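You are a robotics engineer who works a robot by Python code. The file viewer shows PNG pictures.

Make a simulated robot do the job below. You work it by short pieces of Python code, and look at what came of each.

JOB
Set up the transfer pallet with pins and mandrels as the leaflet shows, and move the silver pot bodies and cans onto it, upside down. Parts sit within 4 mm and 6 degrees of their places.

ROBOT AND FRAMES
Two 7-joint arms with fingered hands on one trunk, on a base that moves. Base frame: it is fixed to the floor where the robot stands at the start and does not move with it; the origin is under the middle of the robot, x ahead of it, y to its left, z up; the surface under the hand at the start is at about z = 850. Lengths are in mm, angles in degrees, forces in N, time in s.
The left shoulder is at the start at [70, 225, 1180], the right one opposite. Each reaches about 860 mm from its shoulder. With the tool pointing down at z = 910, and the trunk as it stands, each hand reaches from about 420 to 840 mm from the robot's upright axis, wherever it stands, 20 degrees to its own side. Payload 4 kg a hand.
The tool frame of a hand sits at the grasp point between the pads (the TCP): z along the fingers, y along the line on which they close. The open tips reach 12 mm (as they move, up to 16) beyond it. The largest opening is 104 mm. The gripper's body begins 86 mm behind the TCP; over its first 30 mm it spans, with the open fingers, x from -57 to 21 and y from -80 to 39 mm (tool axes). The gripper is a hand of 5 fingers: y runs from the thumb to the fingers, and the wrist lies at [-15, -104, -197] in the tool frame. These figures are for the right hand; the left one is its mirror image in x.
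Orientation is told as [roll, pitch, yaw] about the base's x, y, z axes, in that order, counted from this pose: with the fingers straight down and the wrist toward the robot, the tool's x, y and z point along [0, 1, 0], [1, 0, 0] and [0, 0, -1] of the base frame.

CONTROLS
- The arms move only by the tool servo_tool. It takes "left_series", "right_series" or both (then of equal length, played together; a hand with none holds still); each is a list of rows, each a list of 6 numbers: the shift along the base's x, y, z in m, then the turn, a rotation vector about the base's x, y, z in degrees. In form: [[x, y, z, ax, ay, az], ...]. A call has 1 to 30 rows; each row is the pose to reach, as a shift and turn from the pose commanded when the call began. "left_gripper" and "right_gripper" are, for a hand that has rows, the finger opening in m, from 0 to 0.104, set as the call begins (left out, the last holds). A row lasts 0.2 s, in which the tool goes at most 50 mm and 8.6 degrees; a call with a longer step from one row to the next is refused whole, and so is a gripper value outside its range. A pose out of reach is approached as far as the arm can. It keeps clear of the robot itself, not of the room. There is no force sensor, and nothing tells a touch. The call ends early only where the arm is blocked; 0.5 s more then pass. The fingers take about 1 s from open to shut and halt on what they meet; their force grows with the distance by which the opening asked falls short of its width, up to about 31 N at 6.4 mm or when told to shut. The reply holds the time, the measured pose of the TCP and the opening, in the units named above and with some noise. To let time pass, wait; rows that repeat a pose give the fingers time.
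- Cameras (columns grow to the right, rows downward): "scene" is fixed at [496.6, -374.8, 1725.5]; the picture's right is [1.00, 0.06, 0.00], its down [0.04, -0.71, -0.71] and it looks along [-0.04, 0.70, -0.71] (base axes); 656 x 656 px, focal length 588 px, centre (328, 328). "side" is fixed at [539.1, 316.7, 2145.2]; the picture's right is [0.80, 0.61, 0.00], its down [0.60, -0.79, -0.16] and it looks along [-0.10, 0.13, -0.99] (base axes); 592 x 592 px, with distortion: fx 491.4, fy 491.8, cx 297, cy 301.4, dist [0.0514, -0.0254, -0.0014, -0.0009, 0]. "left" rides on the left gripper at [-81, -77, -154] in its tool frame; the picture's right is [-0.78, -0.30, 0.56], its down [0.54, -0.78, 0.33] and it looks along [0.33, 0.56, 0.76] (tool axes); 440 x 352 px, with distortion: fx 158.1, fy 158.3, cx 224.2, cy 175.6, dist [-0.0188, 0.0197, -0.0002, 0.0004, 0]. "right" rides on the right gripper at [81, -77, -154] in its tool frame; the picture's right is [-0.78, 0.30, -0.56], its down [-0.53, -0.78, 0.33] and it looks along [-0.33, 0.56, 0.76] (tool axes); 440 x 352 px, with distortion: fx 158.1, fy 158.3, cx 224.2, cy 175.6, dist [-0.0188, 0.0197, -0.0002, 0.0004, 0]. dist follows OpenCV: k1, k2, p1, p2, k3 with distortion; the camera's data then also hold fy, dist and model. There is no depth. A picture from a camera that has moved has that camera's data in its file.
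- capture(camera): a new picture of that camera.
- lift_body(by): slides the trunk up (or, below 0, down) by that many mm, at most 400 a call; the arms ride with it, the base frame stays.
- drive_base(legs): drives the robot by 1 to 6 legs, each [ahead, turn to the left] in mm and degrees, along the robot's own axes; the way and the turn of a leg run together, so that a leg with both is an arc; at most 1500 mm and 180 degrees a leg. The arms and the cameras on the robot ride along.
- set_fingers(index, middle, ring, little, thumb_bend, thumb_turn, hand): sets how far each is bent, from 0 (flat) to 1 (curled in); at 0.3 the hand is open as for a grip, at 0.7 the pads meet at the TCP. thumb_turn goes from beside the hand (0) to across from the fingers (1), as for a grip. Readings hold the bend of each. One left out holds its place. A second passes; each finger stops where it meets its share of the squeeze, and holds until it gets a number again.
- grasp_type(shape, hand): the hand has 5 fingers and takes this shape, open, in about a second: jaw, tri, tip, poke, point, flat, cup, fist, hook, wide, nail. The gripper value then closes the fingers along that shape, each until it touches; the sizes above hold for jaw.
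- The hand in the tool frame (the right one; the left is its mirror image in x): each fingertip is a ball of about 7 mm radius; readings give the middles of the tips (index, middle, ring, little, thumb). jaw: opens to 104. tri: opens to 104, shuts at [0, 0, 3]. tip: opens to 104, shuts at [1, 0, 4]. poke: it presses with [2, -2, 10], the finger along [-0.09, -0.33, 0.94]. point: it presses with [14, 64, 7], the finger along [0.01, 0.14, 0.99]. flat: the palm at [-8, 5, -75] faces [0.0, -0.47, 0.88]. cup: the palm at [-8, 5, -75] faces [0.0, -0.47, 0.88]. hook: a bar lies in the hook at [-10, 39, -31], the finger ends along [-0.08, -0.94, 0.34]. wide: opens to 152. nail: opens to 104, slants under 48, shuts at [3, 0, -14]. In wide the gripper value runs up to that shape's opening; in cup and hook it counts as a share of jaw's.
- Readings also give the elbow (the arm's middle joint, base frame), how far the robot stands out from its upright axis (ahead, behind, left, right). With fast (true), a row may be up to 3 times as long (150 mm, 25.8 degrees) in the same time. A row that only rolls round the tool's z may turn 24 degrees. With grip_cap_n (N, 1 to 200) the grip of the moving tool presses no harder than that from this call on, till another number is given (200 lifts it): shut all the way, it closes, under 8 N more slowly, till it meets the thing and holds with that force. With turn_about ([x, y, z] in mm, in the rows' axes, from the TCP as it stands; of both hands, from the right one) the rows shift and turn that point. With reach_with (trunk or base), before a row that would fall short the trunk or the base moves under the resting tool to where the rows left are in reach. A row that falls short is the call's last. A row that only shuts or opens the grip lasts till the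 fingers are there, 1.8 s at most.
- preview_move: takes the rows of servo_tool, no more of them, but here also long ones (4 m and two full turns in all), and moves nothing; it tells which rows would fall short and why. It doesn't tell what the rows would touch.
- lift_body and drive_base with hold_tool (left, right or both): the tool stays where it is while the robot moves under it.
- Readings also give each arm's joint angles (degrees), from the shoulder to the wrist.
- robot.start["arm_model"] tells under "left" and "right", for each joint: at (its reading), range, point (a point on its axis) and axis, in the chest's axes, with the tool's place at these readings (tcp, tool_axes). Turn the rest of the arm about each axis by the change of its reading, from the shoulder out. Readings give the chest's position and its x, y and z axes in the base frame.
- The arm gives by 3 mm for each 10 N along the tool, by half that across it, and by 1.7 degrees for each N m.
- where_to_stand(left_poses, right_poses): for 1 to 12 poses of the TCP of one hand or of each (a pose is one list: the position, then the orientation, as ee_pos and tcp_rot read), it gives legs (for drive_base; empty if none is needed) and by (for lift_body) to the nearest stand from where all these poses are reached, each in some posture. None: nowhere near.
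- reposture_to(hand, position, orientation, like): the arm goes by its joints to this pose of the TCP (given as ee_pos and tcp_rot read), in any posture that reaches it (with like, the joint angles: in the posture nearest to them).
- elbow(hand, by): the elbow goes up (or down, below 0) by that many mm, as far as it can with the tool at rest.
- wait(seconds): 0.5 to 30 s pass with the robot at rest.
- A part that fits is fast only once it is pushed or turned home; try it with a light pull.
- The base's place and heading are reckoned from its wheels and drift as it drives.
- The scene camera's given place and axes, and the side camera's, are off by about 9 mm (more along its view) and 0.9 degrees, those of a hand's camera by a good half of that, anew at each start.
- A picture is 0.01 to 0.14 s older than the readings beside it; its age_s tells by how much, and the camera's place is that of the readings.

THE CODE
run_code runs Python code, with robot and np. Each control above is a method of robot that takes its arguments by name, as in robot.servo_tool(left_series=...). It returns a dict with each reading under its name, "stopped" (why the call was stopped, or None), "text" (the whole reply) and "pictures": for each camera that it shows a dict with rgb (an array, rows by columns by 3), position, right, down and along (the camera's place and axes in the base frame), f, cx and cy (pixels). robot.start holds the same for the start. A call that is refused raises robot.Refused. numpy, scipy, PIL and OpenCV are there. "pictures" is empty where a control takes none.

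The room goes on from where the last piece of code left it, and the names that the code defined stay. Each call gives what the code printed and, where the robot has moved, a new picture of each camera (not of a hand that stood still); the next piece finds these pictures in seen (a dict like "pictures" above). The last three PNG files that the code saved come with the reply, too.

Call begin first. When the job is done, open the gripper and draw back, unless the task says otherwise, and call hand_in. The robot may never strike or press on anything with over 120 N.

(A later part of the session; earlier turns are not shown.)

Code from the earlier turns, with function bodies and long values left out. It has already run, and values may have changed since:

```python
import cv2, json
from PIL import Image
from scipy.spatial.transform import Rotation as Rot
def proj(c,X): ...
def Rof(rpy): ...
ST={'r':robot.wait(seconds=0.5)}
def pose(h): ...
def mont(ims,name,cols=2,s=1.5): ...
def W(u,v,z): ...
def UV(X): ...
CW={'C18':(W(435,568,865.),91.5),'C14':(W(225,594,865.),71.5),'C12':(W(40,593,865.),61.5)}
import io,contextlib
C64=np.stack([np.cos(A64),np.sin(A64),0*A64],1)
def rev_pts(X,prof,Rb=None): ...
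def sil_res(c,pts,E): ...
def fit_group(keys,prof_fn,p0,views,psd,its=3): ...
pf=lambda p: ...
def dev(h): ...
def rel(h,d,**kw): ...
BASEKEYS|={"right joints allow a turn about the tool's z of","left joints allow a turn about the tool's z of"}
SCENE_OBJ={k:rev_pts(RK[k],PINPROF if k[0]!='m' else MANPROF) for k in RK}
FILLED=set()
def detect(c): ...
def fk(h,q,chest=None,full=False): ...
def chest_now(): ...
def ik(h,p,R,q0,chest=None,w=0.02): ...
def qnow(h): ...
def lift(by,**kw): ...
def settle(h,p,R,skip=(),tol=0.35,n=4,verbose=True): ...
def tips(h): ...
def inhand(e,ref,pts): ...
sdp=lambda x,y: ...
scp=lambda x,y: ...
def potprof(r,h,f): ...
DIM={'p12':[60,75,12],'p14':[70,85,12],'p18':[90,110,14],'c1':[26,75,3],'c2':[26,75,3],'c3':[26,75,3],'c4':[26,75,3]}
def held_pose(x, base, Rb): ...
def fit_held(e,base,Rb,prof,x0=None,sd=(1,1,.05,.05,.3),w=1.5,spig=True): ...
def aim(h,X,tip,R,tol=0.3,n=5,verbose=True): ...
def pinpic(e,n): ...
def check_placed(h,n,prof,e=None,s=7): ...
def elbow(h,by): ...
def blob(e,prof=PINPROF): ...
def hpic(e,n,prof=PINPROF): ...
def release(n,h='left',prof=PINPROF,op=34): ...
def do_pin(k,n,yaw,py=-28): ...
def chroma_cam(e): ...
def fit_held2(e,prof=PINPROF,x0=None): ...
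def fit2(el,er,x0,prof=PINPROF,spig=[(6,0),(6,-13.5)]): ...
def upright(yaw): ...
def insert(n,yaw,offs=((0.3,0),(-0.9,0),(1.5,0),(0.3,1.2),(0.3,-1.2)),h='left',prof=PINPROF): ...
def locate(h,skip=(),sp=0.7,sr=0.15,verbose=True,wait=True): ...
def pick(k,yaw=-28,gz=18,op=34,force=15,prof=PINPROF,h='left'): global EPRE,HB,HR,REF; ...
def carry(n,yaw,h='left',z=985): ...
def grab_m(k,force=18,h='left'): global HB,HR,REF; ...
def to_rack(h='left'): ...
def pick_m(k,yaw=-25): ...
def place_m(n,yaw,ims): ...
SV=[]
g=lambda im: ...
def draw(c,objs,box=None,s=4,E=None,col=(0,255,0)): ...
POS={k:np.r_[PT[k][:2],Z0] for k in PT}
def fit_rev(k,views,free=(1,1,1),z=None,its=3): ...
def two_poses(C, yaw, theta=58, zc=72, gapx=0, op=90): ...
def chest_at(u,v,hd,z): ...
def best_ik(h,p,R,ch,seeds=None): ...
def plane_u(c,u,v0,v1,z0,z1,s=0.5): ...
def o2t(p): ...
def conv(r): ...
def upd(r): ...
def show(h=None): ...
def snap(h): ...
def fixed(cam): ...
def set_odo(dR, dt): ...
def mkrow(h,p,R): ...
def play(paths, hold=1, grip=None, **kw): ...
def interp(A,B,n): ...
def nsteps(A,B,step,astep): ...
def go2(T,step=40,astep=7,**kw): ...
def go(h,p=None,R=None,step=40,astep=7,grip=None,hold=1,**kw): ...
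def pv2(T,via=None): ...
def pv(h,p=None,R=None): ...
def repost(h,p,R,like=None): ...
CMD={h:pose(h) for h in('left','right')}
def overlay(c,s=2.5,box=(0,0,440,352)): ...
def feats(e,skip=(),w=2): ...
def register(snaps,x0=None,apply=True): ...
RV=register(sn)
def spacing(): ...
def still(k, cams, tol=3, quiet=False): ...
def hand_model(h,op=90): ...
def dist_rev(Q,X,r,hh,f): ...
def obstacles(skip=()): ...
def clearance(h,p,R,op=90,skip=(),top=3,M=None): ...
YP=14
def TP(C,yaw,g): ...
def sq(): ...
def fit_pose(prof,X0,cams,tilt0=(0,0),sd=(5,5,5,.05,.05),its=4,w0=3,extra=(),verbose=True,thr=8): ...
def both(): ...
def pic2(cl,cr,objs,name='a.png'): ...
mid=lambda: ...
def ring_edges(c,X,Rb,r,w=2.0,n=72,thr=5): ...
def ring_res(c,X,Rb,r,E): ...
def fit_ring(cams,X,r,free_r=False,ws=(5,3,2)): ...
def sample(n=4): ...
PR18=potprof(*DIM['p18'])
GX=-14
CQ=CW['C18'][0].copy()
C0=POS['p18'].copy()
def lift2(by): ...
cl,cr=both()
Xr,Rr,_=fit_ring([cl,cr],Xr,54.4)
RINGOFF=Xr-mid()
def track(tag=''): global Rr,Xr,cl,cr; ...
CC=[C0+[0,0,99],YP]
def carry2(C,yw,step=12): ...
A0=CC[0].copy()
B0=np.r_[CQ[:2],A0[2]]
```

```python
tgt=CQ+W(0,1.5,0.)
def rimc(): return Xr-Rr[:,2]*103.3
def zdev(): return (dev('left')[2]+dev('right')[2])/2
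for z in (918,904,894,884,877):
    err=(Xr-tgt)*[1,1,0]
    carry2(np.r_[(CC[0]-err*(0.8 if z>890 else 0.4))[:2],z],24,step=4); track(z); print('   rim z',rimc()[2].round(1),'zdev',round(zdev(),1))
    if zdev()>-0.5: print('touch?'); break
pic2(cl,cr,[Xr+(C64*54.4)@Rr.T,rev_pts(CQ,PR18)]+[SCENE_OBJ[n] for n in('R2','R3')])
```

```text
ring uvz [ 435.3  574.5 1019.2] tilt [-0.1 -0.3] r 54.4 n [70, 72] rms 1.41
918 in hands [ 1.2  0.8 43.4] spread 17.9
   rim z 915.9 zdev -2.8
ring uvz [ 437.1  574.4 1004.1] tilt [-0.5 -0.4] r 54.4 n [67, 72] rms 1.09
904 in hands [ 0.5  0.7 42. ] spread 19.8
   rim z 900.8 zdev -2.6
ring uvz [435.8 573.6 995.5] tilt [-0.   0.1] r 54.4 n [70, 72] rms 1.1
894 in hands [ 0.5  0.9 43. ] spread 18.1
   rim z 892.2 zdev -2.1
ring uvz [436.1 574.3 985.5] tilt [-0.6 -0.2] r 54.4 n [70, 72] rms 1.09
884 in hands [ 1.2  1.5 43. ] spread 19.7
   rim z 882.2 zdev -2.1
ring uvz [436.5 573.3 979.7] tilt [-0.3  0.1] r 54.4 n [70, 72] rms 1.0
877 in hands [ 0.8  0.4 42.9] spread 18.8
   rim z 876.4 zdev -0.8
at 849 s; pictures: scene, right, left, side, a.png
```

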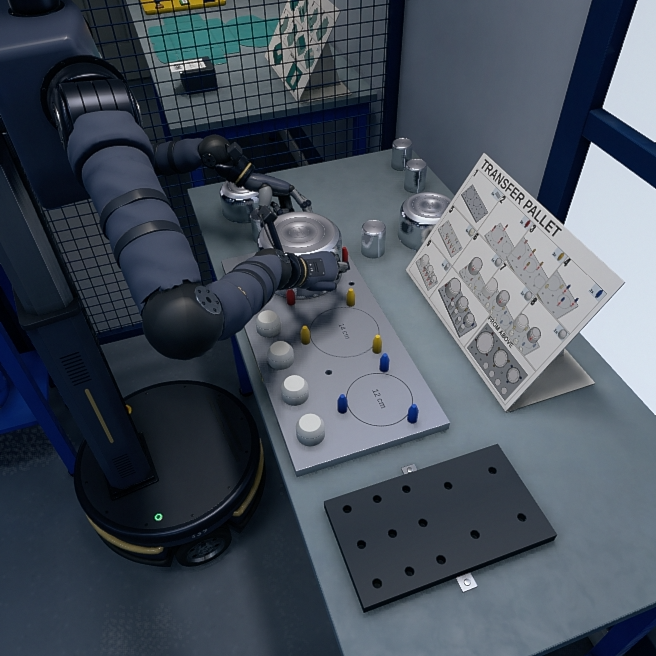

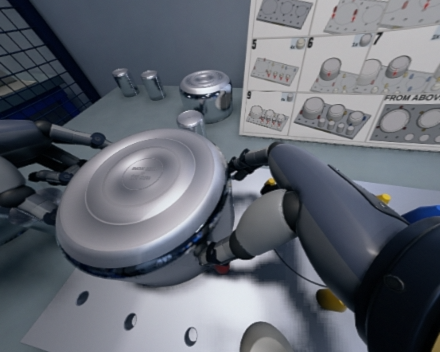

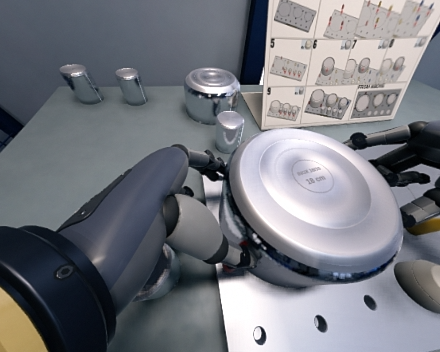

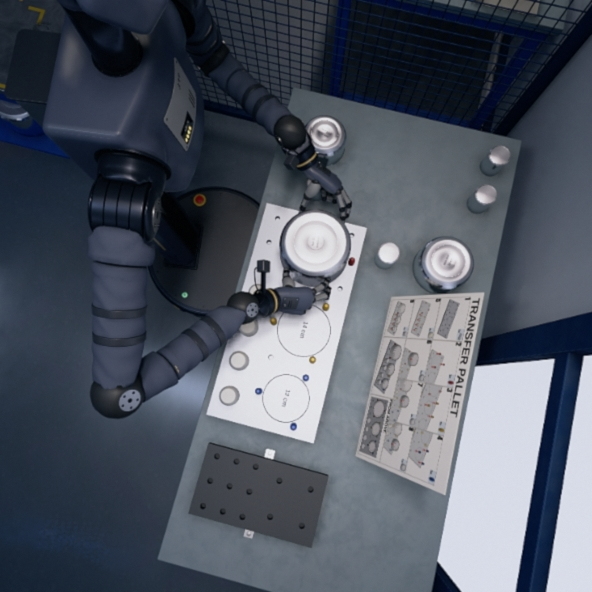

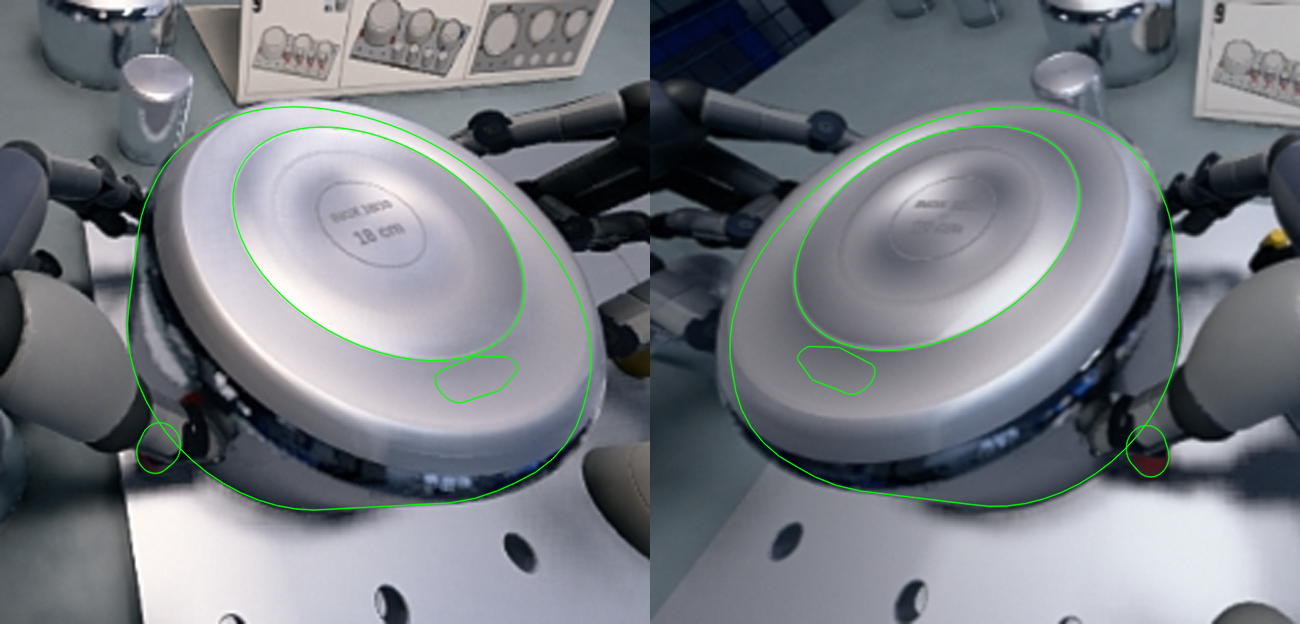

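```python
for z in (873,870,868):
    carry2(np.r_[CC[0][:2],z],24,step=2); track(z); print('   rim z',rimc()[2].round(1),'zdev',round(zdev(),1))
if rimc()[2]<873:
    CC[0][2]=871
    go2(TP(CC[0]+[0,0,0.],24,-6),step=2); go2(TP(CC[0]+[0,0,2.],24,8),step=3); sq()
    cl,cr=both(); Xr,Rr,_=fit_ring([cl,cr],Xr,54.4)
    go2(TP(CC[0]+[0,0,70.],24,14),step=12); go2(TP(CC[0]+[0,0,120.],24,30),step=25)
    cl,cr=both(); Xr,Rr,_=fit_ring([cl,cr],Xr,54.4); show()
POS['p18']=CQ.copy()
Image.fromarray(overlay(cl,s=3,box=(160,100,440,352))).save('a.png')
```

```text
ring uvz [435.3 573.4 975.1] tilt [ 0.2 -0.5] r 54.4 n [69, 72] rms 1.08
873 in hands [ 0.8  1.4 42.6] spread 19.6
   rim z 871.8 zdev -1.0
ring uvz [434.1 574.4 974.8] tilt [ 0.3 -0.3] r 54.4 n [68, 72] rms 0.94
870 in hands [-0.   1.3 43.4] spread 18.1
   rim z 871.5 zdev 0.8
ring uvz [434.4 574.4 975.1] tilt [ 0.3 -0.1] r 54.4 n [68, 72] rms 1.06
868 in hands [ 0.   0.5 44.7] spread 17.7
   rim z 871.8 zdev 1.8
spread -0.7 [ 2.4  0.1 -0.3 -0.1  0.  -0.1] [-1.4 -0.8  1.2  0.  -0.1 -0.2]
    left [-8.8, 51.9, 3.9] [9.3, 51.7, 3.5] [-1.1, -52.2, 4.1]
    right [8.0, 50.9, 4.0] [-9.2, 51.9, 4.2] [-0.5, -51.9, 4.1]
ring uvz [435.2 573.7 974.9] tilt [0.4 0.1] r 54.4 n [67, 72] rms 0.97
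ring uvz [434.9 572.7 974.1] tilt [ 0.3 -0.3] r 54.4 n [66, 71] rms 0.66
left uvz [ 552.3  569.  1052.6] [-41.1   0.1  28. ] gap 90.9 q [  8.  18. -34. 131.  20. -73.  59.] elb uvz [ 845.  243. 1024.]
right uvz [ 318.3  571.8 1051. ] [41.  -0.2 19.8] gap 91.4 q [ -6. 100. -37. 136. -19. -18. 150.] elb uvz [ -21.  325. 1381.]
at 861 s; pictures: scene, right, left, side, a.png
```

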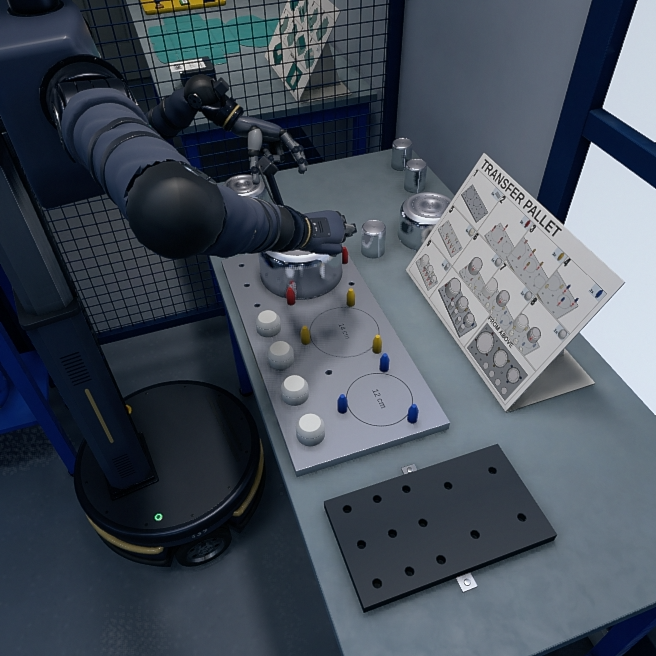

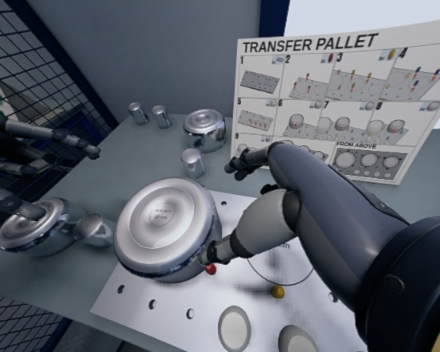

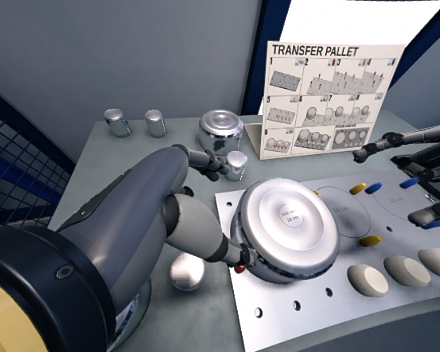

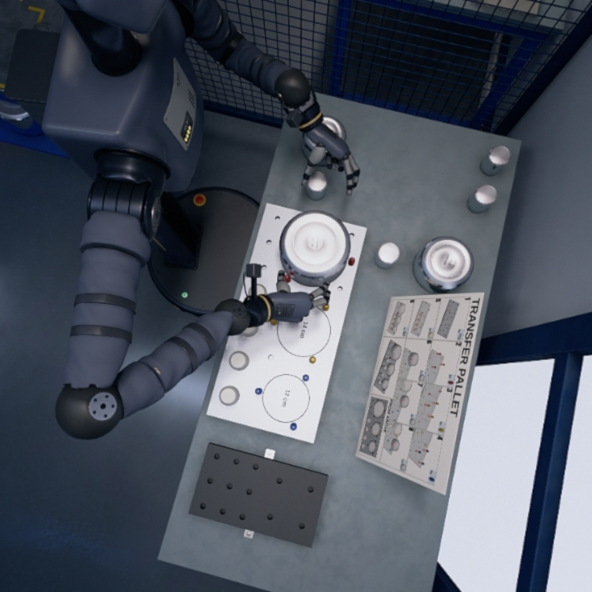

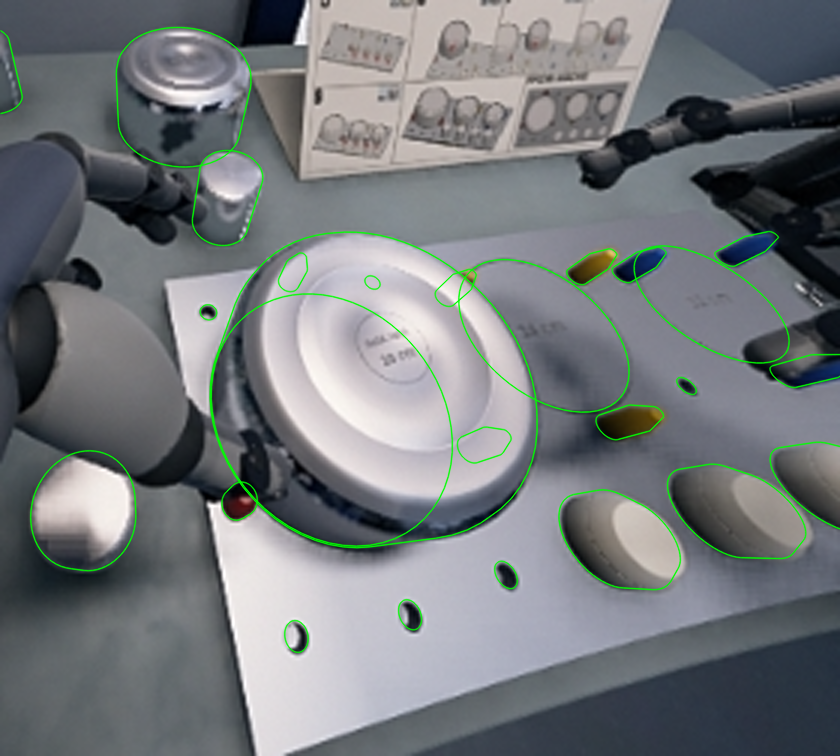

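```python
FILLED.add('C18')
SCENE_OBJ.pop('R1')
go2({'left':(W(640,640,1110.),Rof([-41,0,25])),'right':(W(330,680,1090.),Rof([20,0,22]))})
p=W(380,700,1090.); q,e_,m=ik('right',p,[0,0,22.5],np.array([20,30,-20,115,30,-80,50.])); print(q.round(),m)
repost('right',p,[0,0,22.5],q)
upd(robot.grasp_type(shape='wide',hand='right'))
for g_ in(152,140,130,120,110,152):
    go('right',grip=g_,hold=4); tips('right')
go('left',W(560,760,1020.),[-50,0,25]); show()
cl,cr=both(); p,R=pose('right')
def plane_tool(c,p,R,x=0,s=4):
    Y,Z=np.meshgrid(np.arange(-120,120,1/s),np.arange(-150,40,1/s)); X=np.stack([np.full_like(Y,x),Y,Z],-1)@R.T+p
    uv=proj(c,X).astype(np.float32); im=np.ascontiguousarray(g(cv2.remap(c['rgb'],uv[...,0],uv[...,1],cv2.INTER_CUBIC)))
    for y in range(-100,101,20): cv2.line(im,((y+120)*s,0),((y+120)*s,10),(0,255,0)); cv2.putText(im,str(y),((y+120)*s-10,22),0,.4,(0,255,0))
    for z in range(-140,40,20): cv2.line(im,(0,(z+150)*s),(10,(z+150)*s),(0,255,0)); cv2.putText(im,str(z),(12,(z+150)*s+4),0,.4,(0,255,0))
    return im
Image.fromarray(plane_tool(cl,p,R,5)).save('a.png'); print(R.T@(cl['position']-p))
```

```text
[ 43.  44. -43. 122.  32. -97.  58.] 18.45680605465006
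gap 151.6 [[7.6, 81.9, -14.4], [-10.9, 82.9, -13.3], [-27.4, 82.2, -17.6], [-44.8, 76.7, -37.1], [1.1, -83.3, -15.3]]
gap 141.5 [[5.7, 76.8, -9.0], [-11.2, 76.8, -8.1], [-27.7, 76.5, -10.4], [-44.2, 71.0, -29.1], [-0.6, -77.7, -9.8]]
gap 129.3 [[5.8, 70.3, -6.0], [-10.5, 73.1, -4.0], [-26.7, 71.7, -8.3], [-43.3, 67.7, -26.7], [-0.5, -72.2, -5.5]]
gap 119.8 [[6.0, 66.5, -2.0], [-11.3, 67.1, -0.3], [-26.7, 67.6, -4.3], [-43.0, 64.0, -24.7], [0.0, -66.5, -3.4]]
gap 110.0 [[5.7, 61.5, 1.1], [-10.7, 62.1, 2.1], [-28.1, 62.7, -0.7], [-42.6, 59.3, -20.5], [-0.4, -62.6, -0.1]]
gap 151.2 [[5.7, 83.1, -13.5], [-10.7, 83.6, -12.3], [-28.2, 83.3, -17.1], [-45.7, 78.2, -38.2], [0.1, -83.9, -16.7]]
left uvz [ 558.3  761.5 1017.9] [-50.1  -0.1  24.5] gap 90.9 q [ 30.  11. -31.  85.  48. -50.  38.] elb uvz [ 824.  367. 1067.]
right uvz [ 380.   699.6 1089.9] [ 0.1  0.1 22.5] gap 151.2 q [ 42.  43. -41. 122.  32. -97.  56.] elb uvz [ 110.  467. 1163.]
[244.83639627  -9.42385639 -83.33852911]
at 879 s; pictures: scene, right, left, side, a.png
```

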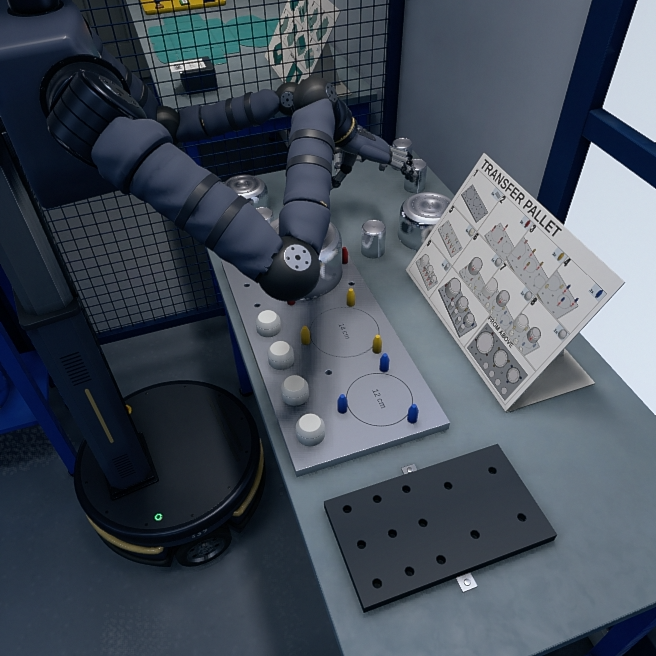

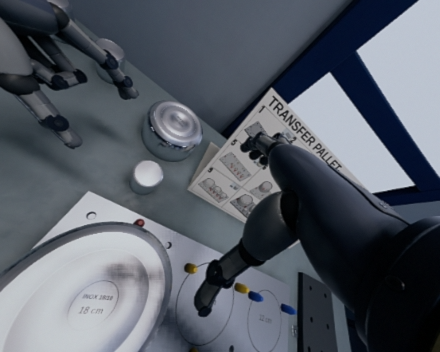

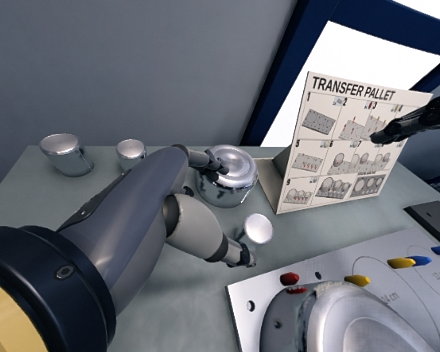

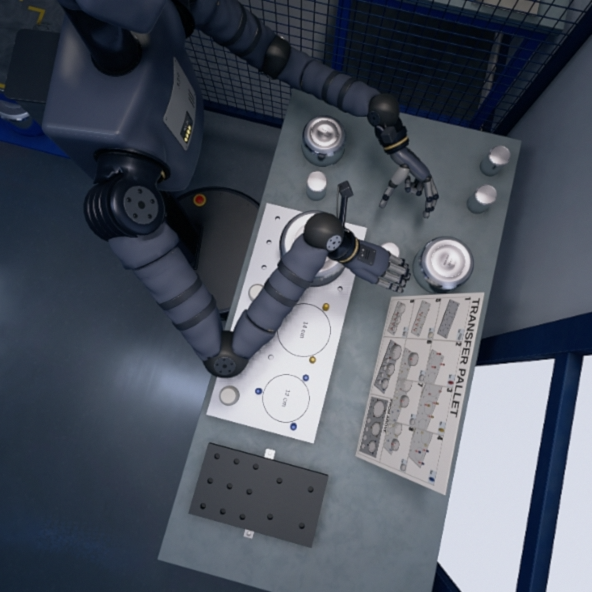

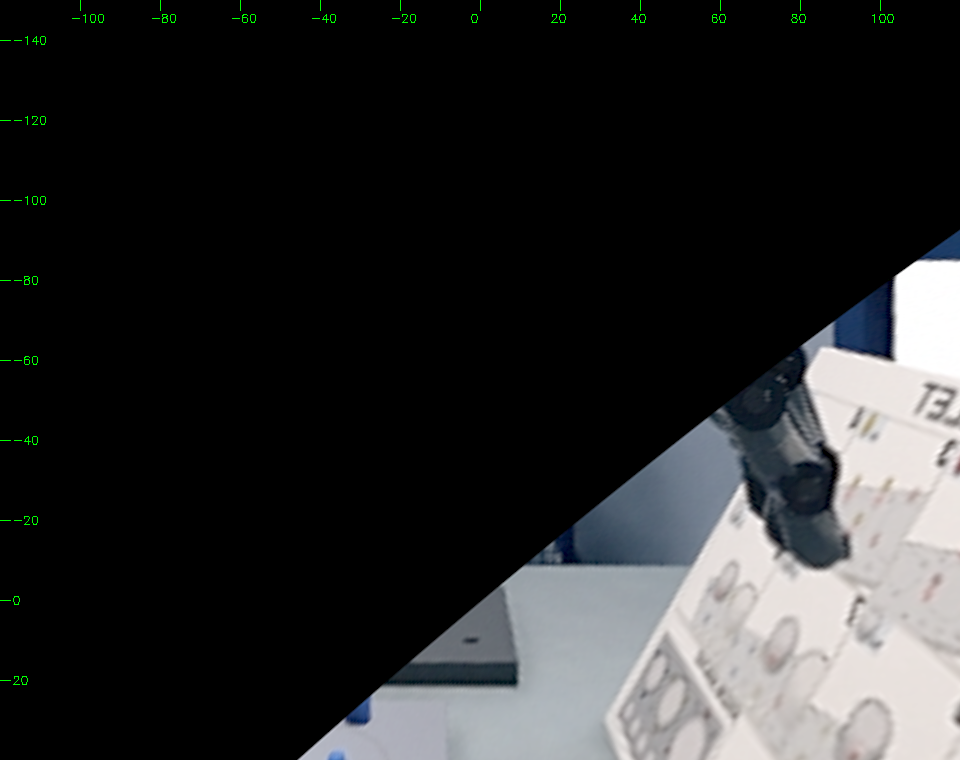

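```python
go('left',W(640,590,1050.),[-62,0,5]); go('right',W(400,740,1070.)); show()
ims=[]
for g_ in(152,138,118):
    go('right',grip=g_,hold=4); cl,cr=both(); p,R=pose('right'); im=plane_tool(cl,p,R,3,s=3)
    r_=70 if g_>130 else 60; top=-40 if g_>130 else -30
    pr_=np.array(potprof(r_,82,0.28*r_)); pts=np.r_[np.c_[pr_[:,0],top+82-pr_[:,1]],np.c_[-pr_[::-1,0],top+82-pr_[::-1,1]]]
    cv2.polylines(im,[((pts+[120,150])*3).astype(np.int32)],False,(255,0,0),1); ims.append(im)
print(R.T@(cl['position']-p))
mont(ims,'a.png',2,1)
```

```text
left uvz [ 639.8  592.9 1049.6] [-61.8   0.    4.8] gap 90.9 q [ 13.  32. -20. 106.  89. -61.  15.] elb uvz [ 927.  255. 1067.]
right uvz [ 399.8  739.9 1071.5] [ 0.1  0.1 22.5] gap 151.2 q [ 44.  38. -44. 112.  29. -93.  54.] elb uvz [ 141.  484. 1155.]
[ 354.3675011  -180.76062512 -115.21926703]
at 888 s; pictures: scene, right, left, side, a.png
```

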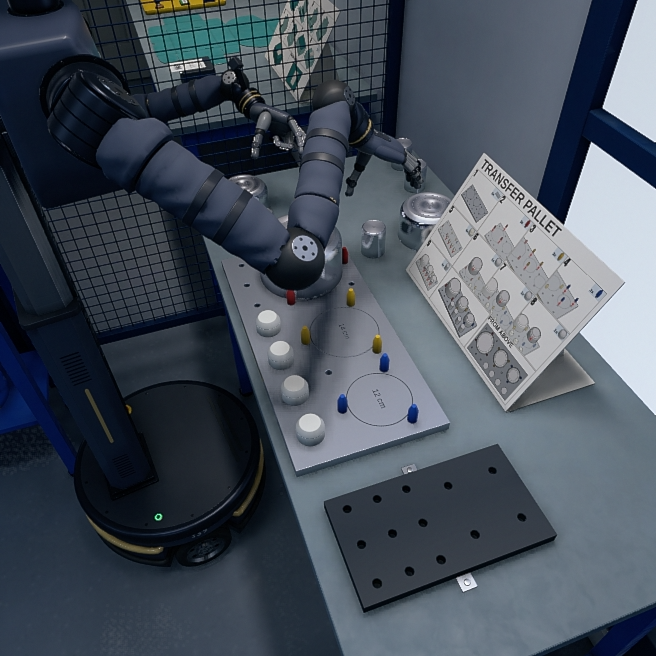

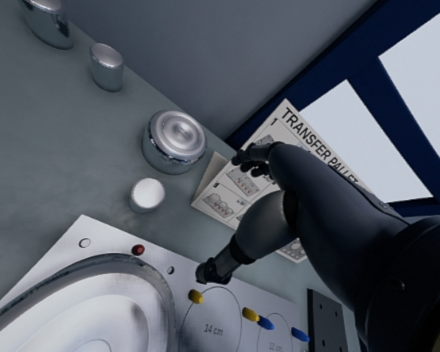

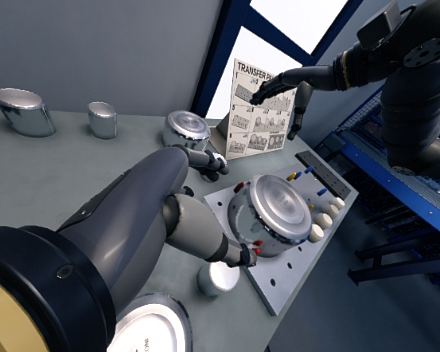

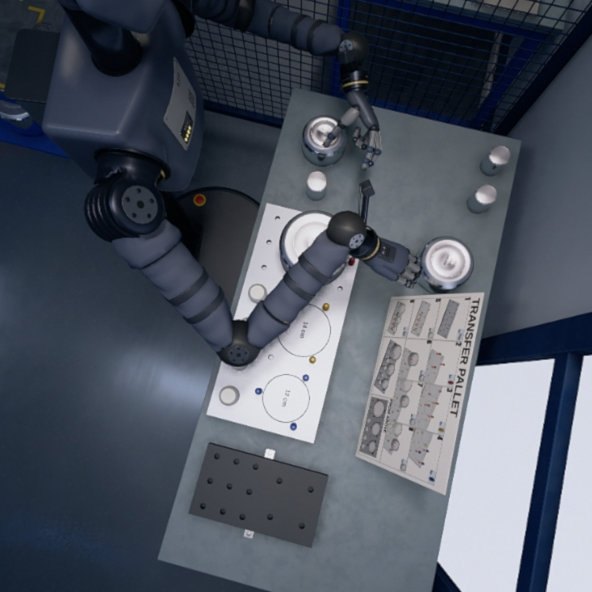

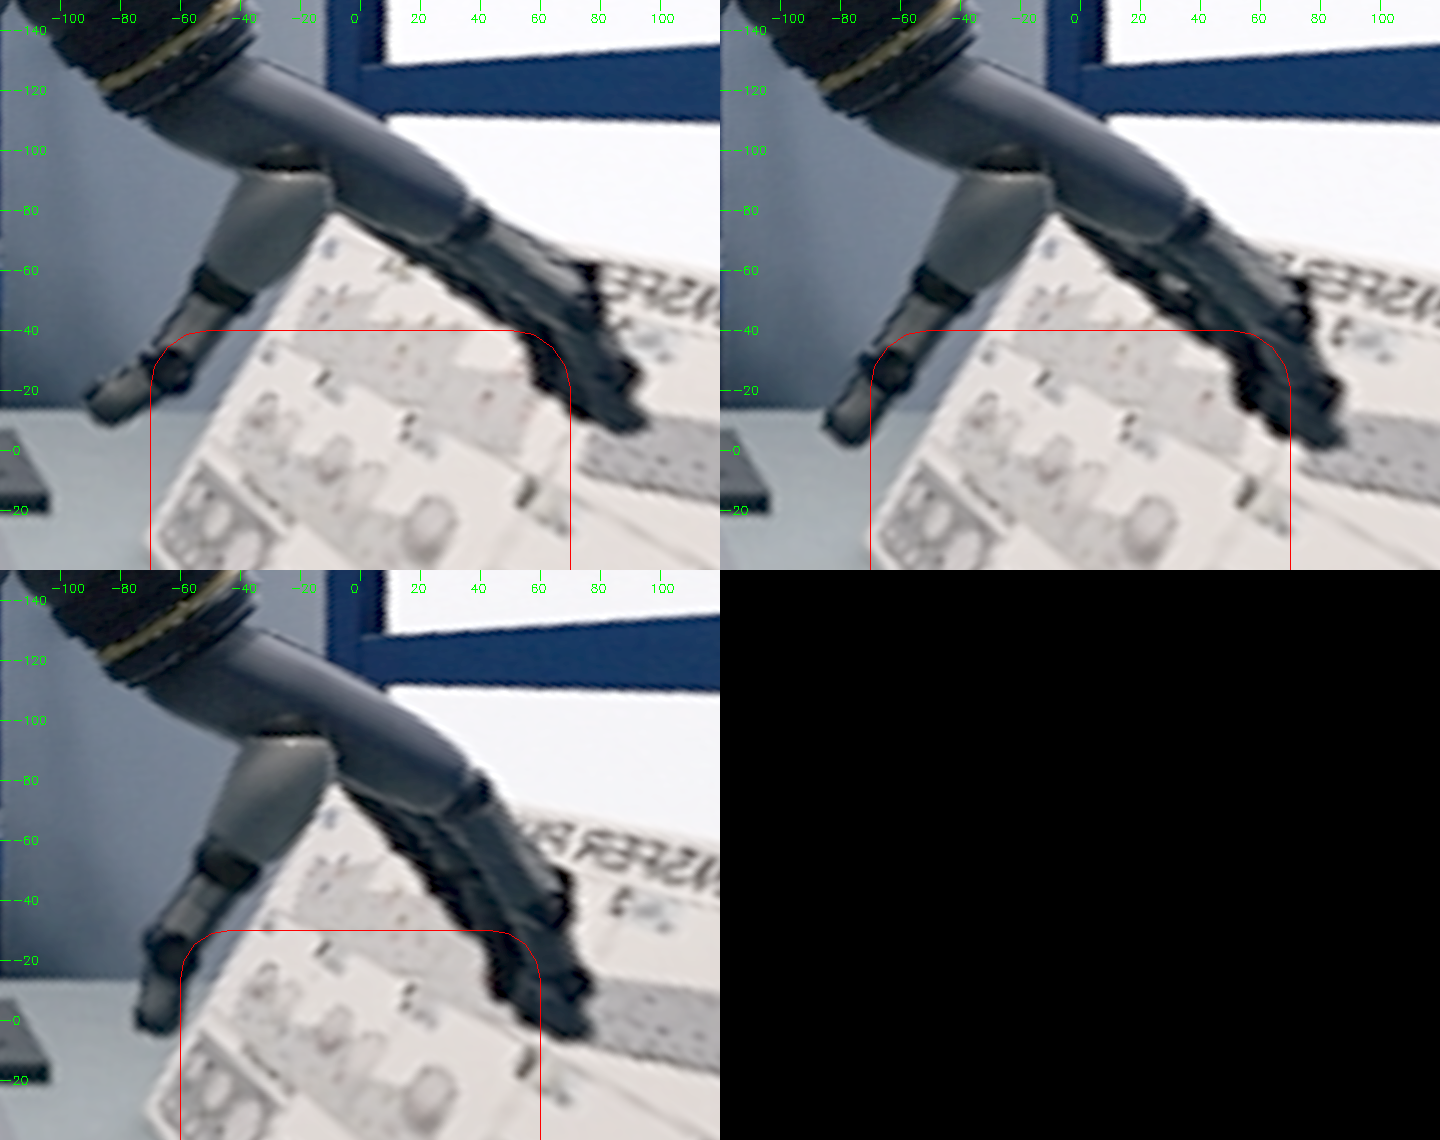

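```python
def hand_model(h,op=90,shape='tri'):
    y=op/2+7; k=(op-90)/2
    fing=lambda x0,x1:[(x0,y,4,7.5),(x0,y+3-k*.15,-12,9),(x0*.5+x1*.5,55+k*.5,-35,10),(x1,38,-78,11)]
    curl=lambda x0,x1,dz:[(x0,33,-80,11),((x0*2+x1)/3,24,-38+dz,10),((x0+2*x1)/3,2,-38+dz,9),(x1,-7,-53+dz,7.5)]
    ch=[fing(8.8,12),fing(-8.8,-10)] if shape=='tri' else [fing(0,12),curl(-10,-9,4)]
    ch+=[curl(-28,-25,-2),curl(-46,-36,-10),[(0,-y,3,8),(0,-y-4+k*.2,-22,10),(3,-46-k*.3,-55,13),(3,-28,-85,20)],[(-42,20,-88,16),(-38,-50,-118,18)],[(5,20,-88,16),(0,-50,-118,18)],[(-15,-60,-135,38),(-15,-104,-197,50)]]
    out=[]
    for c in ch:
        c=np.array(c,float)
        for a,b in zip(c[:-1],c[1:]): out+=[a+(b-a)*t for t in np.linspace(0,1,6)]
    out=np.array(out)
    if h=='left': out[:,0]*=-1
    return out
def pair(C,yaw,r,theta,zc,gapx,op,shape='tri'):
    out={}; f=np.array([np.cos(np.radians(yaw)),np.sin(np.radians(yaw)),0]); l=np.array([-f[1],f[0],0]); up=np.array([0,0,1.])
    s,c=np.sin(np.radians(theta)),np.cos(np.radians(theta)); yt=op/2+7
    for h,sg in(('right',1),('left',-1)):
        inn=l*sg; z=inn*s-up*c; y=f; x=np.cross(y,z); R=np.c_[x,y,z]
        ti=np.array([8.8*sg if shape=='tri' else 0,yt,4]); tt=np.array([0,-yt,2.5]); d=(R@(ti-tt))@inn
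        R=Rot.from_rotvec(up*(-sg)*np.arctan2(d,2*yt)).as_matrix()@R
        mid_=R@(ti+tt)/2; half=np.linalg.norm((R@(ti-tt))[:2])/2
        out[h]=(C-inn*(np.sqrt((r+7)**2-half**2)+gapx)+up*zc-mid_,R)
    return out
# true heights of the two smaller pots from their stamped rings
X14,R14,r14=fit_ring([SV[0],SV[1]],POS['p14']+[0,0,81],42.3,True); X12,R12,r12=fit_ring([SV[2],RV[1]],POS['p12']+[0,0,70],36.3,True)
for shape in('tri','tip'):
  for op in(70,50):
    for th in(41,30):
        row=[]
        for psi in(-60,-50,-40,-30,-20,30,40,50):
            T=pair(CW['C14'][0],22.5+psi,70,th,50,6,op,shape)
            c=sorted(sum([clearance(h,*T[h],skip=['p14'],top=1,M=hand_model(h,op,shape)) for h in T],[]),key=lambda t:t[1])[0]
            row.append(f'{psi}:{c[0]} {c[1]}')
        print(shape,op,th,' | '.join(row))
```

```text
ring uvz [485.7 908.8 933.7] tilt [-0.2  0.4] r 42.4 n [43, 63] rms 0.58
ring uvz [735.6 525.5 947.1] tilt [-5.4 -6.1] r 38.4 n [63, 62] rms 1.7
tri 70 41 -60:Y3 -1 | -50:Y3 2 | -40:p18 2 | -30:p18 -11 | -20:p18 -20 | 30:p18 -36 | 40:p18 -13 | 50:Y3 3
tri 70 30 -60:Y3 0 | -50:Y3 3 | -40:Y3 13 | -30:p18 5 | -20:p18 -4 | 30:p18 -27 | 40:p18 -7 | 50:Y3 3
tri 50 41 -60:Y3 1 | -50:Y1 -1 | -40:p18 2 | -30:p18 -12 | -20:p18 -21 | 30:p18 -36 | 40:p18 -12 | 50:Y2 -1
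tri 50 30 -60:Y3 2 | -50:Y1 0 | -40:Y1 7 | -30:p18 5 | -20:p18 -8 | 30:p18 -28 | 40:p18 -7 | 50:Y2 0
tip 70 41 -60:Y3 2 | -50:Y3 5 | -40:p18 8 | -30:p18 -5 | -20:p18 -15 | 30:p18 -37 | 40:p18 -19 | 50:Y3 5
tip 70 30 -60:Y3 2 | -50:Y3 5 | -40:Y3 15 | -30:p18 7 | -20:p18 3 | 30:p18 -27 | 40:p18 -11 | 50:Y3 5
tip 50 41 -60:Y3 4 | -50:Y1 2 | -40:Y1 8 | -30:p18 -5 | -20:p18 -15 | 30:p18 -38 | 40:p18 -20 | 50:Y2 2
tip 50 30 -60:Y3 4 | -50:Y1 2 | -40:Y1 8 | -30:p18 7 | -20:p18 0 | 30:p18 -30 | 40:p18 -13 | 50:Y2 2
at 888 s; pictures: none, as the robot has not moved
```

```python
show()
from PIL import Image
s=robot.capture(camera='scene')['pictures']['scene']['rgb']; Image.fromarray(s).resize((1312,1312),Image.LANCZOS).save('a.png')
s=robot.capture(camera='side')['pictures']['side']['rgb']; Image.fromarray(s).resize((1184,1184),Image.LANCZOS).save('b.png')
```

```text
left uvz [ 639.8  593.3 1049.4] [-61.8   0.    4.8] gap 90.9 q [ 13.  32. -20. 106.  89. -61.  15.] elb uvz [ 927.  255. 1067.]
right uvz [ 400.2  738.4 1070.7] [ 0.1  0.1 22.5] gap 118.2 q [ 44.  38. -44. 112.  29. -93.  54.] elb uvz [ 141.  480. 1152.]
at 888 s; pictures: a.png, b.png
```

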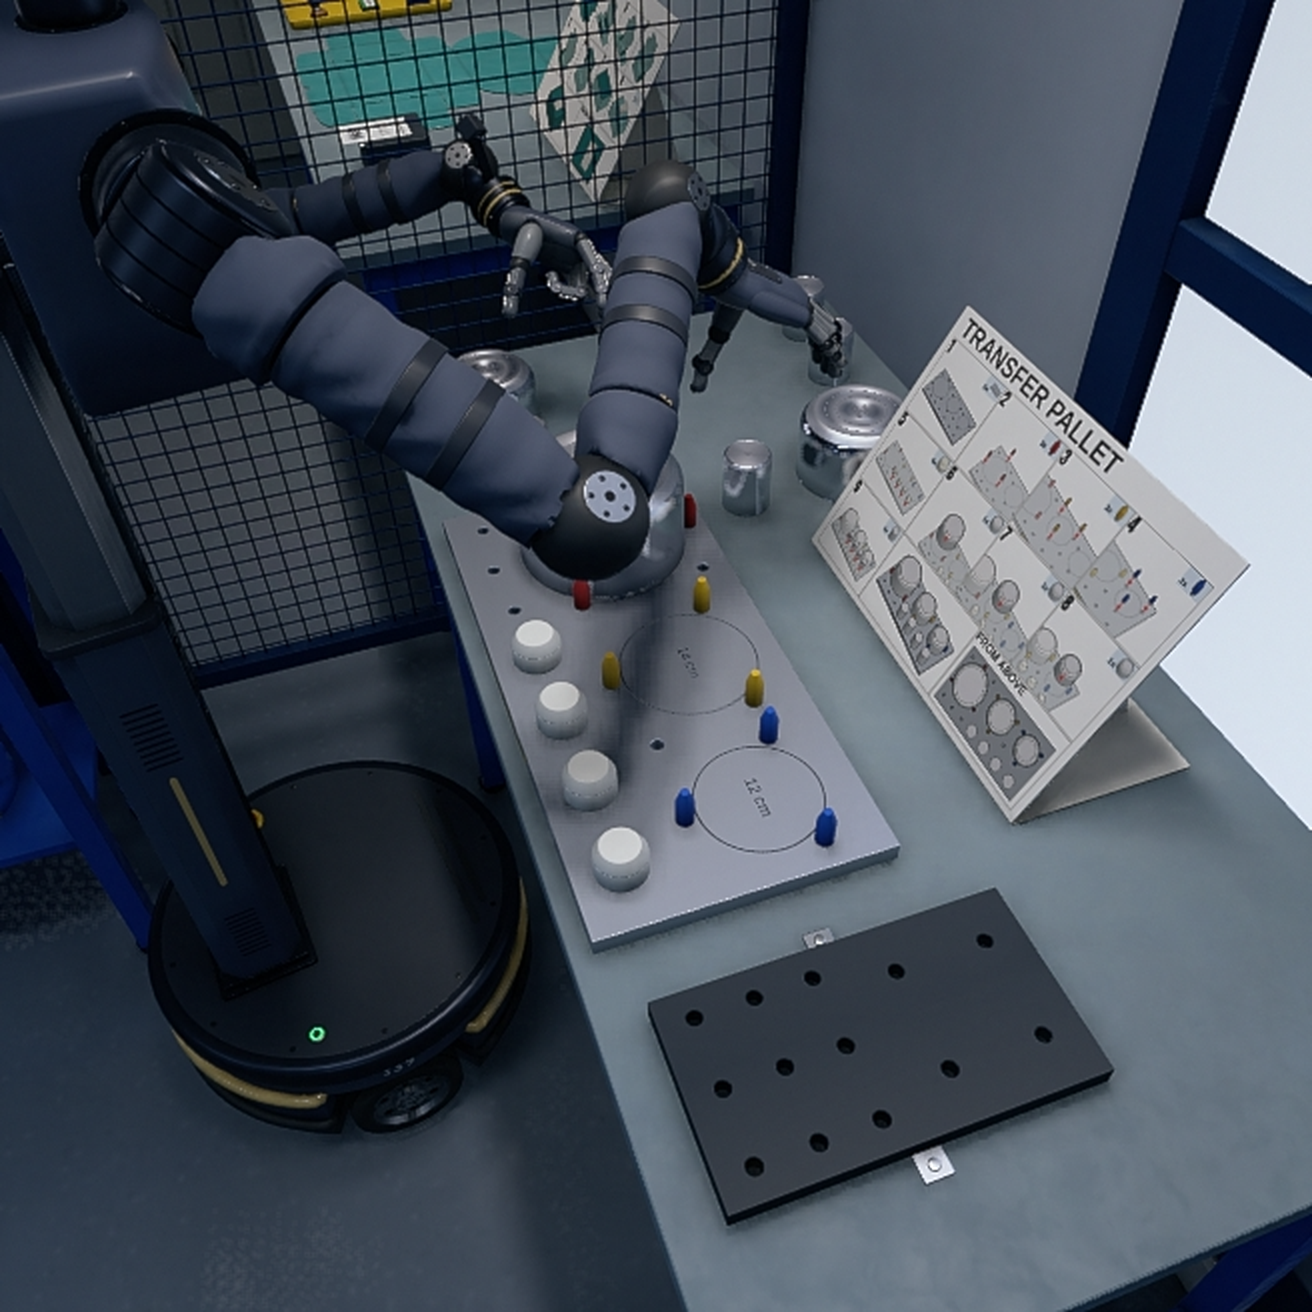

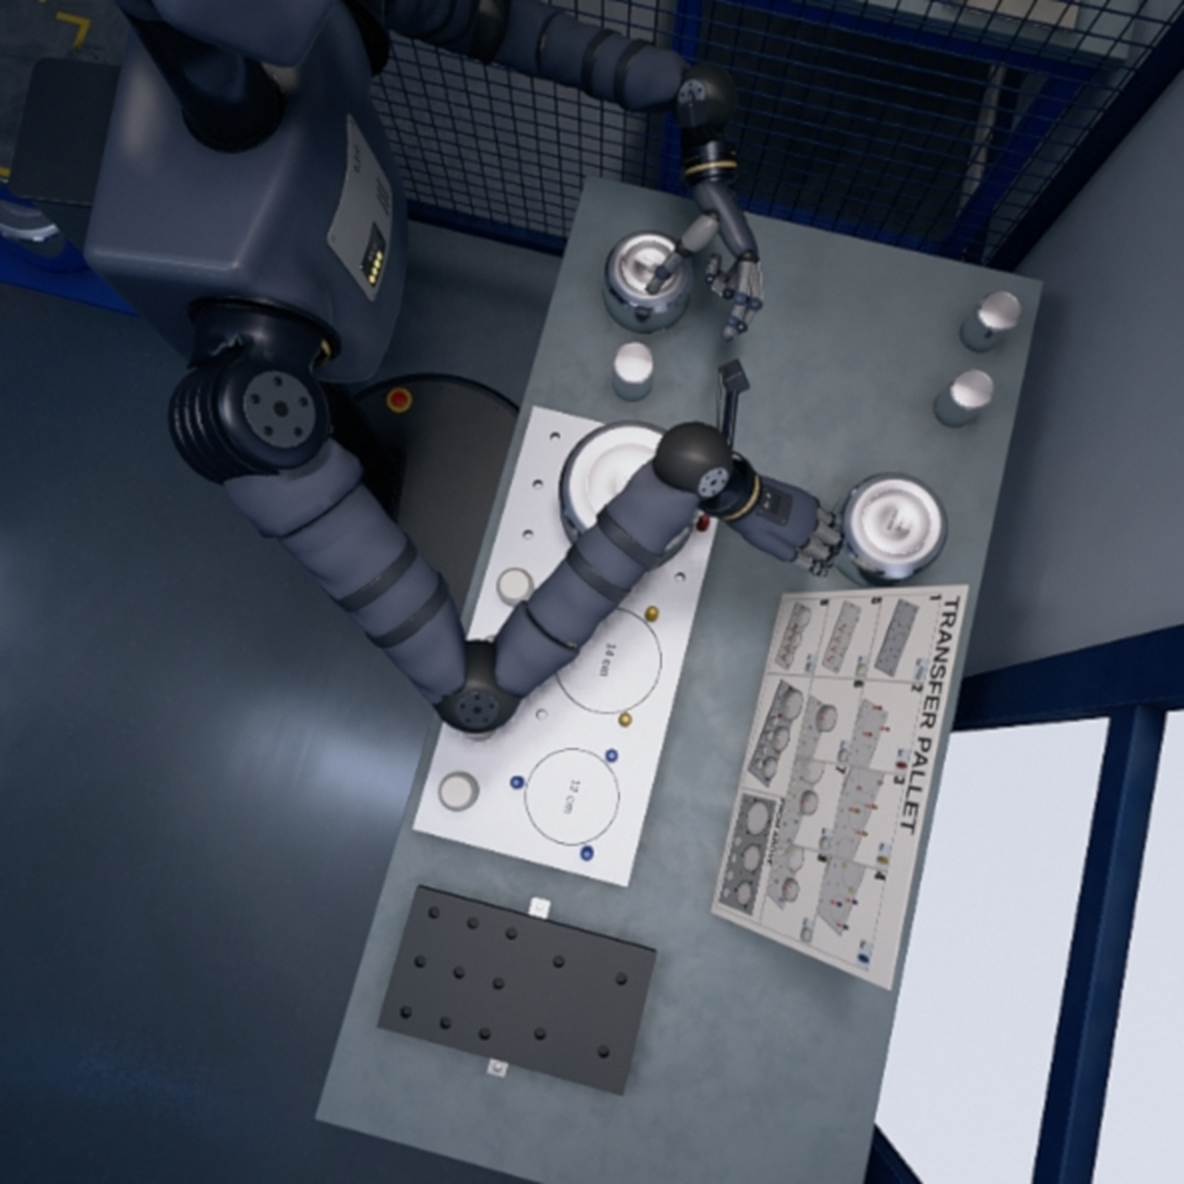

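```python
print(pv('left',W(800,690,1060),[-55,0,15]))
for z in (1010,960,905):
    print(z,pv('right',W(490,906,z),[0,0,22.5]))
ch=chest_now()
for P in [(490,906,905),(560,870,905),(680,760,905)]:
    for yw in (10,22.5,35,50):
        q,e,m=ik('right',W(*P),[0,0,yw],qnow('right')); _,_,pts,_=fk('right',q,full=True)
        print(P,yw,q.round(),round(e,1),round(m),'elbow',UV(pts[3]).round(),'sh-wr',np.linalg.norm(pts[5]-pts[1]).round())
```

```text
every row is in reach
left fingertips at the last pose, as now bent (base frame): [[383.0, 1005.0, 1065.0], [380.0, 1015.0, 1050.0], [308.0, 1056.0, 1071.0], [303.0, 1067.0, 1066.0], [280.0, 984.0, 1058.0]]
1010 every row is in reach
right fingertips at the last pose, as now bent (base frame): [[705.0, 828.0, 1011.0], [712.0, 813.0, 1010.0], [720.0, 797.0, 1014.0], [722.0, 782.0, 1034.0], [585.0, 772.0, 1012.0]]
960 every row is in reach
right fingertips at the last pose, as now bent (base frame): [[705.0, 828.0, 961.0], [712.0, 813.0, 960.0], [720.0, 797.0, 964.0], [722.0, 782.0, 984.0], [585.0, 772.0, 962.0]]
905 every row is in reach
right fingertips at the last pose, as now bent (base frame): [[705.0, 828.0, 906.0], [712.0, 813.0, 905.0], [720.0, 797.0, 909.0], [722.0, 782.0, 929.0], [585.0, 772.0, 907.0]]
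(490, 906, 905) 10 [ 57.   3. -53.  35.  13. -57.  58.] 0.0 26 elbow [ 343.  540. 1169.] sh-wr 622.0
(490, 906, 905) 22.5 [ 56.   6. -53.  39.  20. -52.  43.] 0.0 29 elbow [ 321.  539. 1163.] sh-wr 616.0
(490, 906, 905) 35 [ 56.   9. -56.  40.  32. -46.  27.] 0.0 32 elbow [ 305.  542. 1166.] sh-wr 615.0
(490, 906, 905) 50 [ 57.   9. -50.  36.  46. -43.  -1.] 0.0 32 elbow [ 305.  543. 1169.] sh-wr 622.0
(560, 870, 905) 10 [ 58.  -2. -66.  38.  17. -62.  69.] 0.0 21 elbow [ 368.  538. 1173.] sh-wr 618.0
(560, 870, 905) 22.5 [ 57.   3. -65.  44.  21. -56.  56.] 0.0 26 elbow [ 343.  538. 1165.] sh-wr 609.0
(560, 870, 905) 35 [ 56.   5. -62.  46.  27. -51.  40.] 0.0 28 elbow [ 327.  537. 1161.] sh-wr 606.0
(560, 870, 905) 50 [ 56.   7. -60.  44.  40. -45.  16.] 0.0 30 elbow [ 318.  539. 1162.] sh-wr 608.0
(680, 760, 905) 10 [ 58. -10. -82.  48.  20. -75.  88.] 0.0 13 elbow [ 416.  521. 1171.] sh-wr 601.0
(680, 760, 905) 22.5 [ 56.  -5. -79.  55.  18. -70.  77.] 0.0 18 elbow [ 390.  523. 1159.] sh-wr 587.0
(680, 760, 905) 35 [ 54.  -2. -76.  59.  19. -63.  63.] 0.0 21 elbow [ 369.  523. 1150.] sh-wr 577.0
(680, 760, 905) 50 [ 53.   1. -72.  61.  25. -56.  45.] 0.0 24 elbow [ 351.  522. 1144.] sh-wr 573.0
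at 888 s; pictures: scene, side
```

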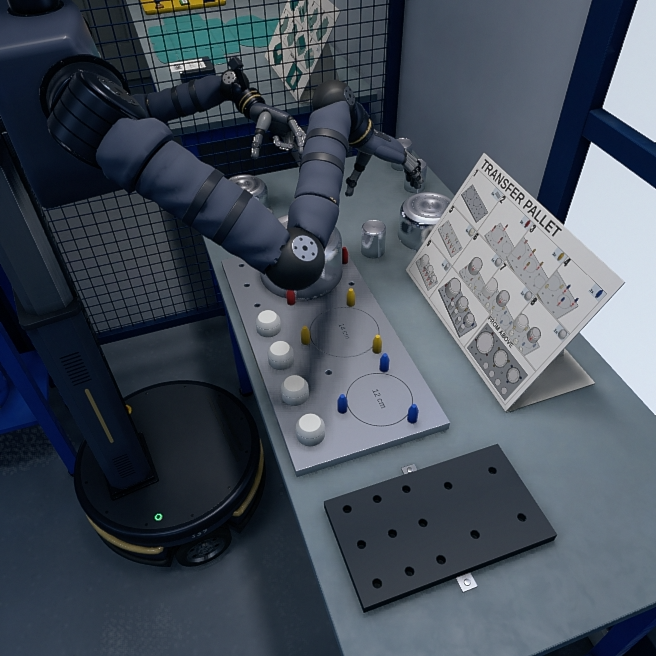

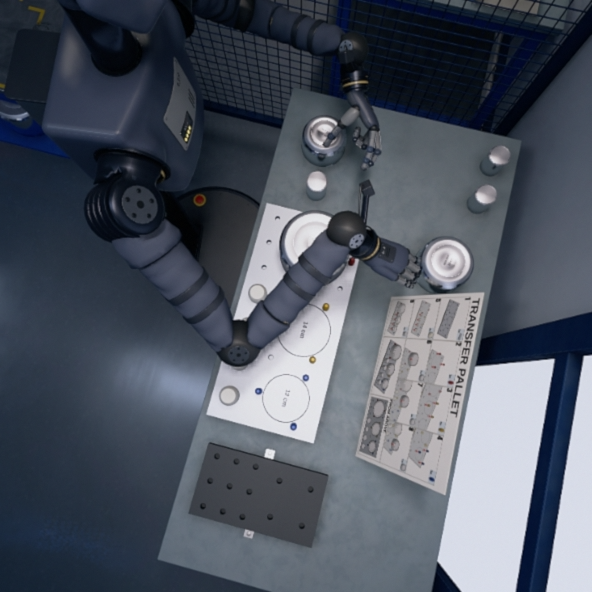

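```python
go('left',W(780,690,1060),[-55,0,15],step=30)
go('right',W(495,790,1060),[0,0,22.5],step=30,grip=152)
go('right',W(490,906,1000),[0,0,22.5],step=25)
show(); tips('right')
cl,cr=both()
Xr,Rr,_=fit_ring([cl,cr],W(485.7,908,933.7),42.4)
o=rev_pts(POS['p14'],potprof(*DIM['p14']))
mont([draw(cl,[o],box=(0,0,440,352),s=2),draw(cr,[o],box=(0,0,440,352),s=2)],'a.png',2,1)
```

```text
left uvz [ 779.6  689.  1057.2] [-55.    0.1  14.7] gap 90.9 q [ 25.  36. -14.  85.  92. -66.   7.] elb uvz [ 955.  303. 1103.]
right uvz [489.2 904.8 997.5] [ 0.1  0.1 22.6] gap 151.1 q [ 59.  11. -50.  55.  23. -67.  42.] elb uvz [ 290.  550. 1179.]
gap 151.1 [[6.1, 82.1, -13.9], [-11.0, 83.3, -13.0], [-28.4, 83.6, -16.8], [-45.2, 76.0, -35.2], [0.7, -83.4, -14.9]]
ring uvz [484.  909.3 935.3] tilt [-11.7  -6.3] r 42.4 n [58, 34] rms 1.75
at 893 s; pictures: scene, right, left, side, a.png
```

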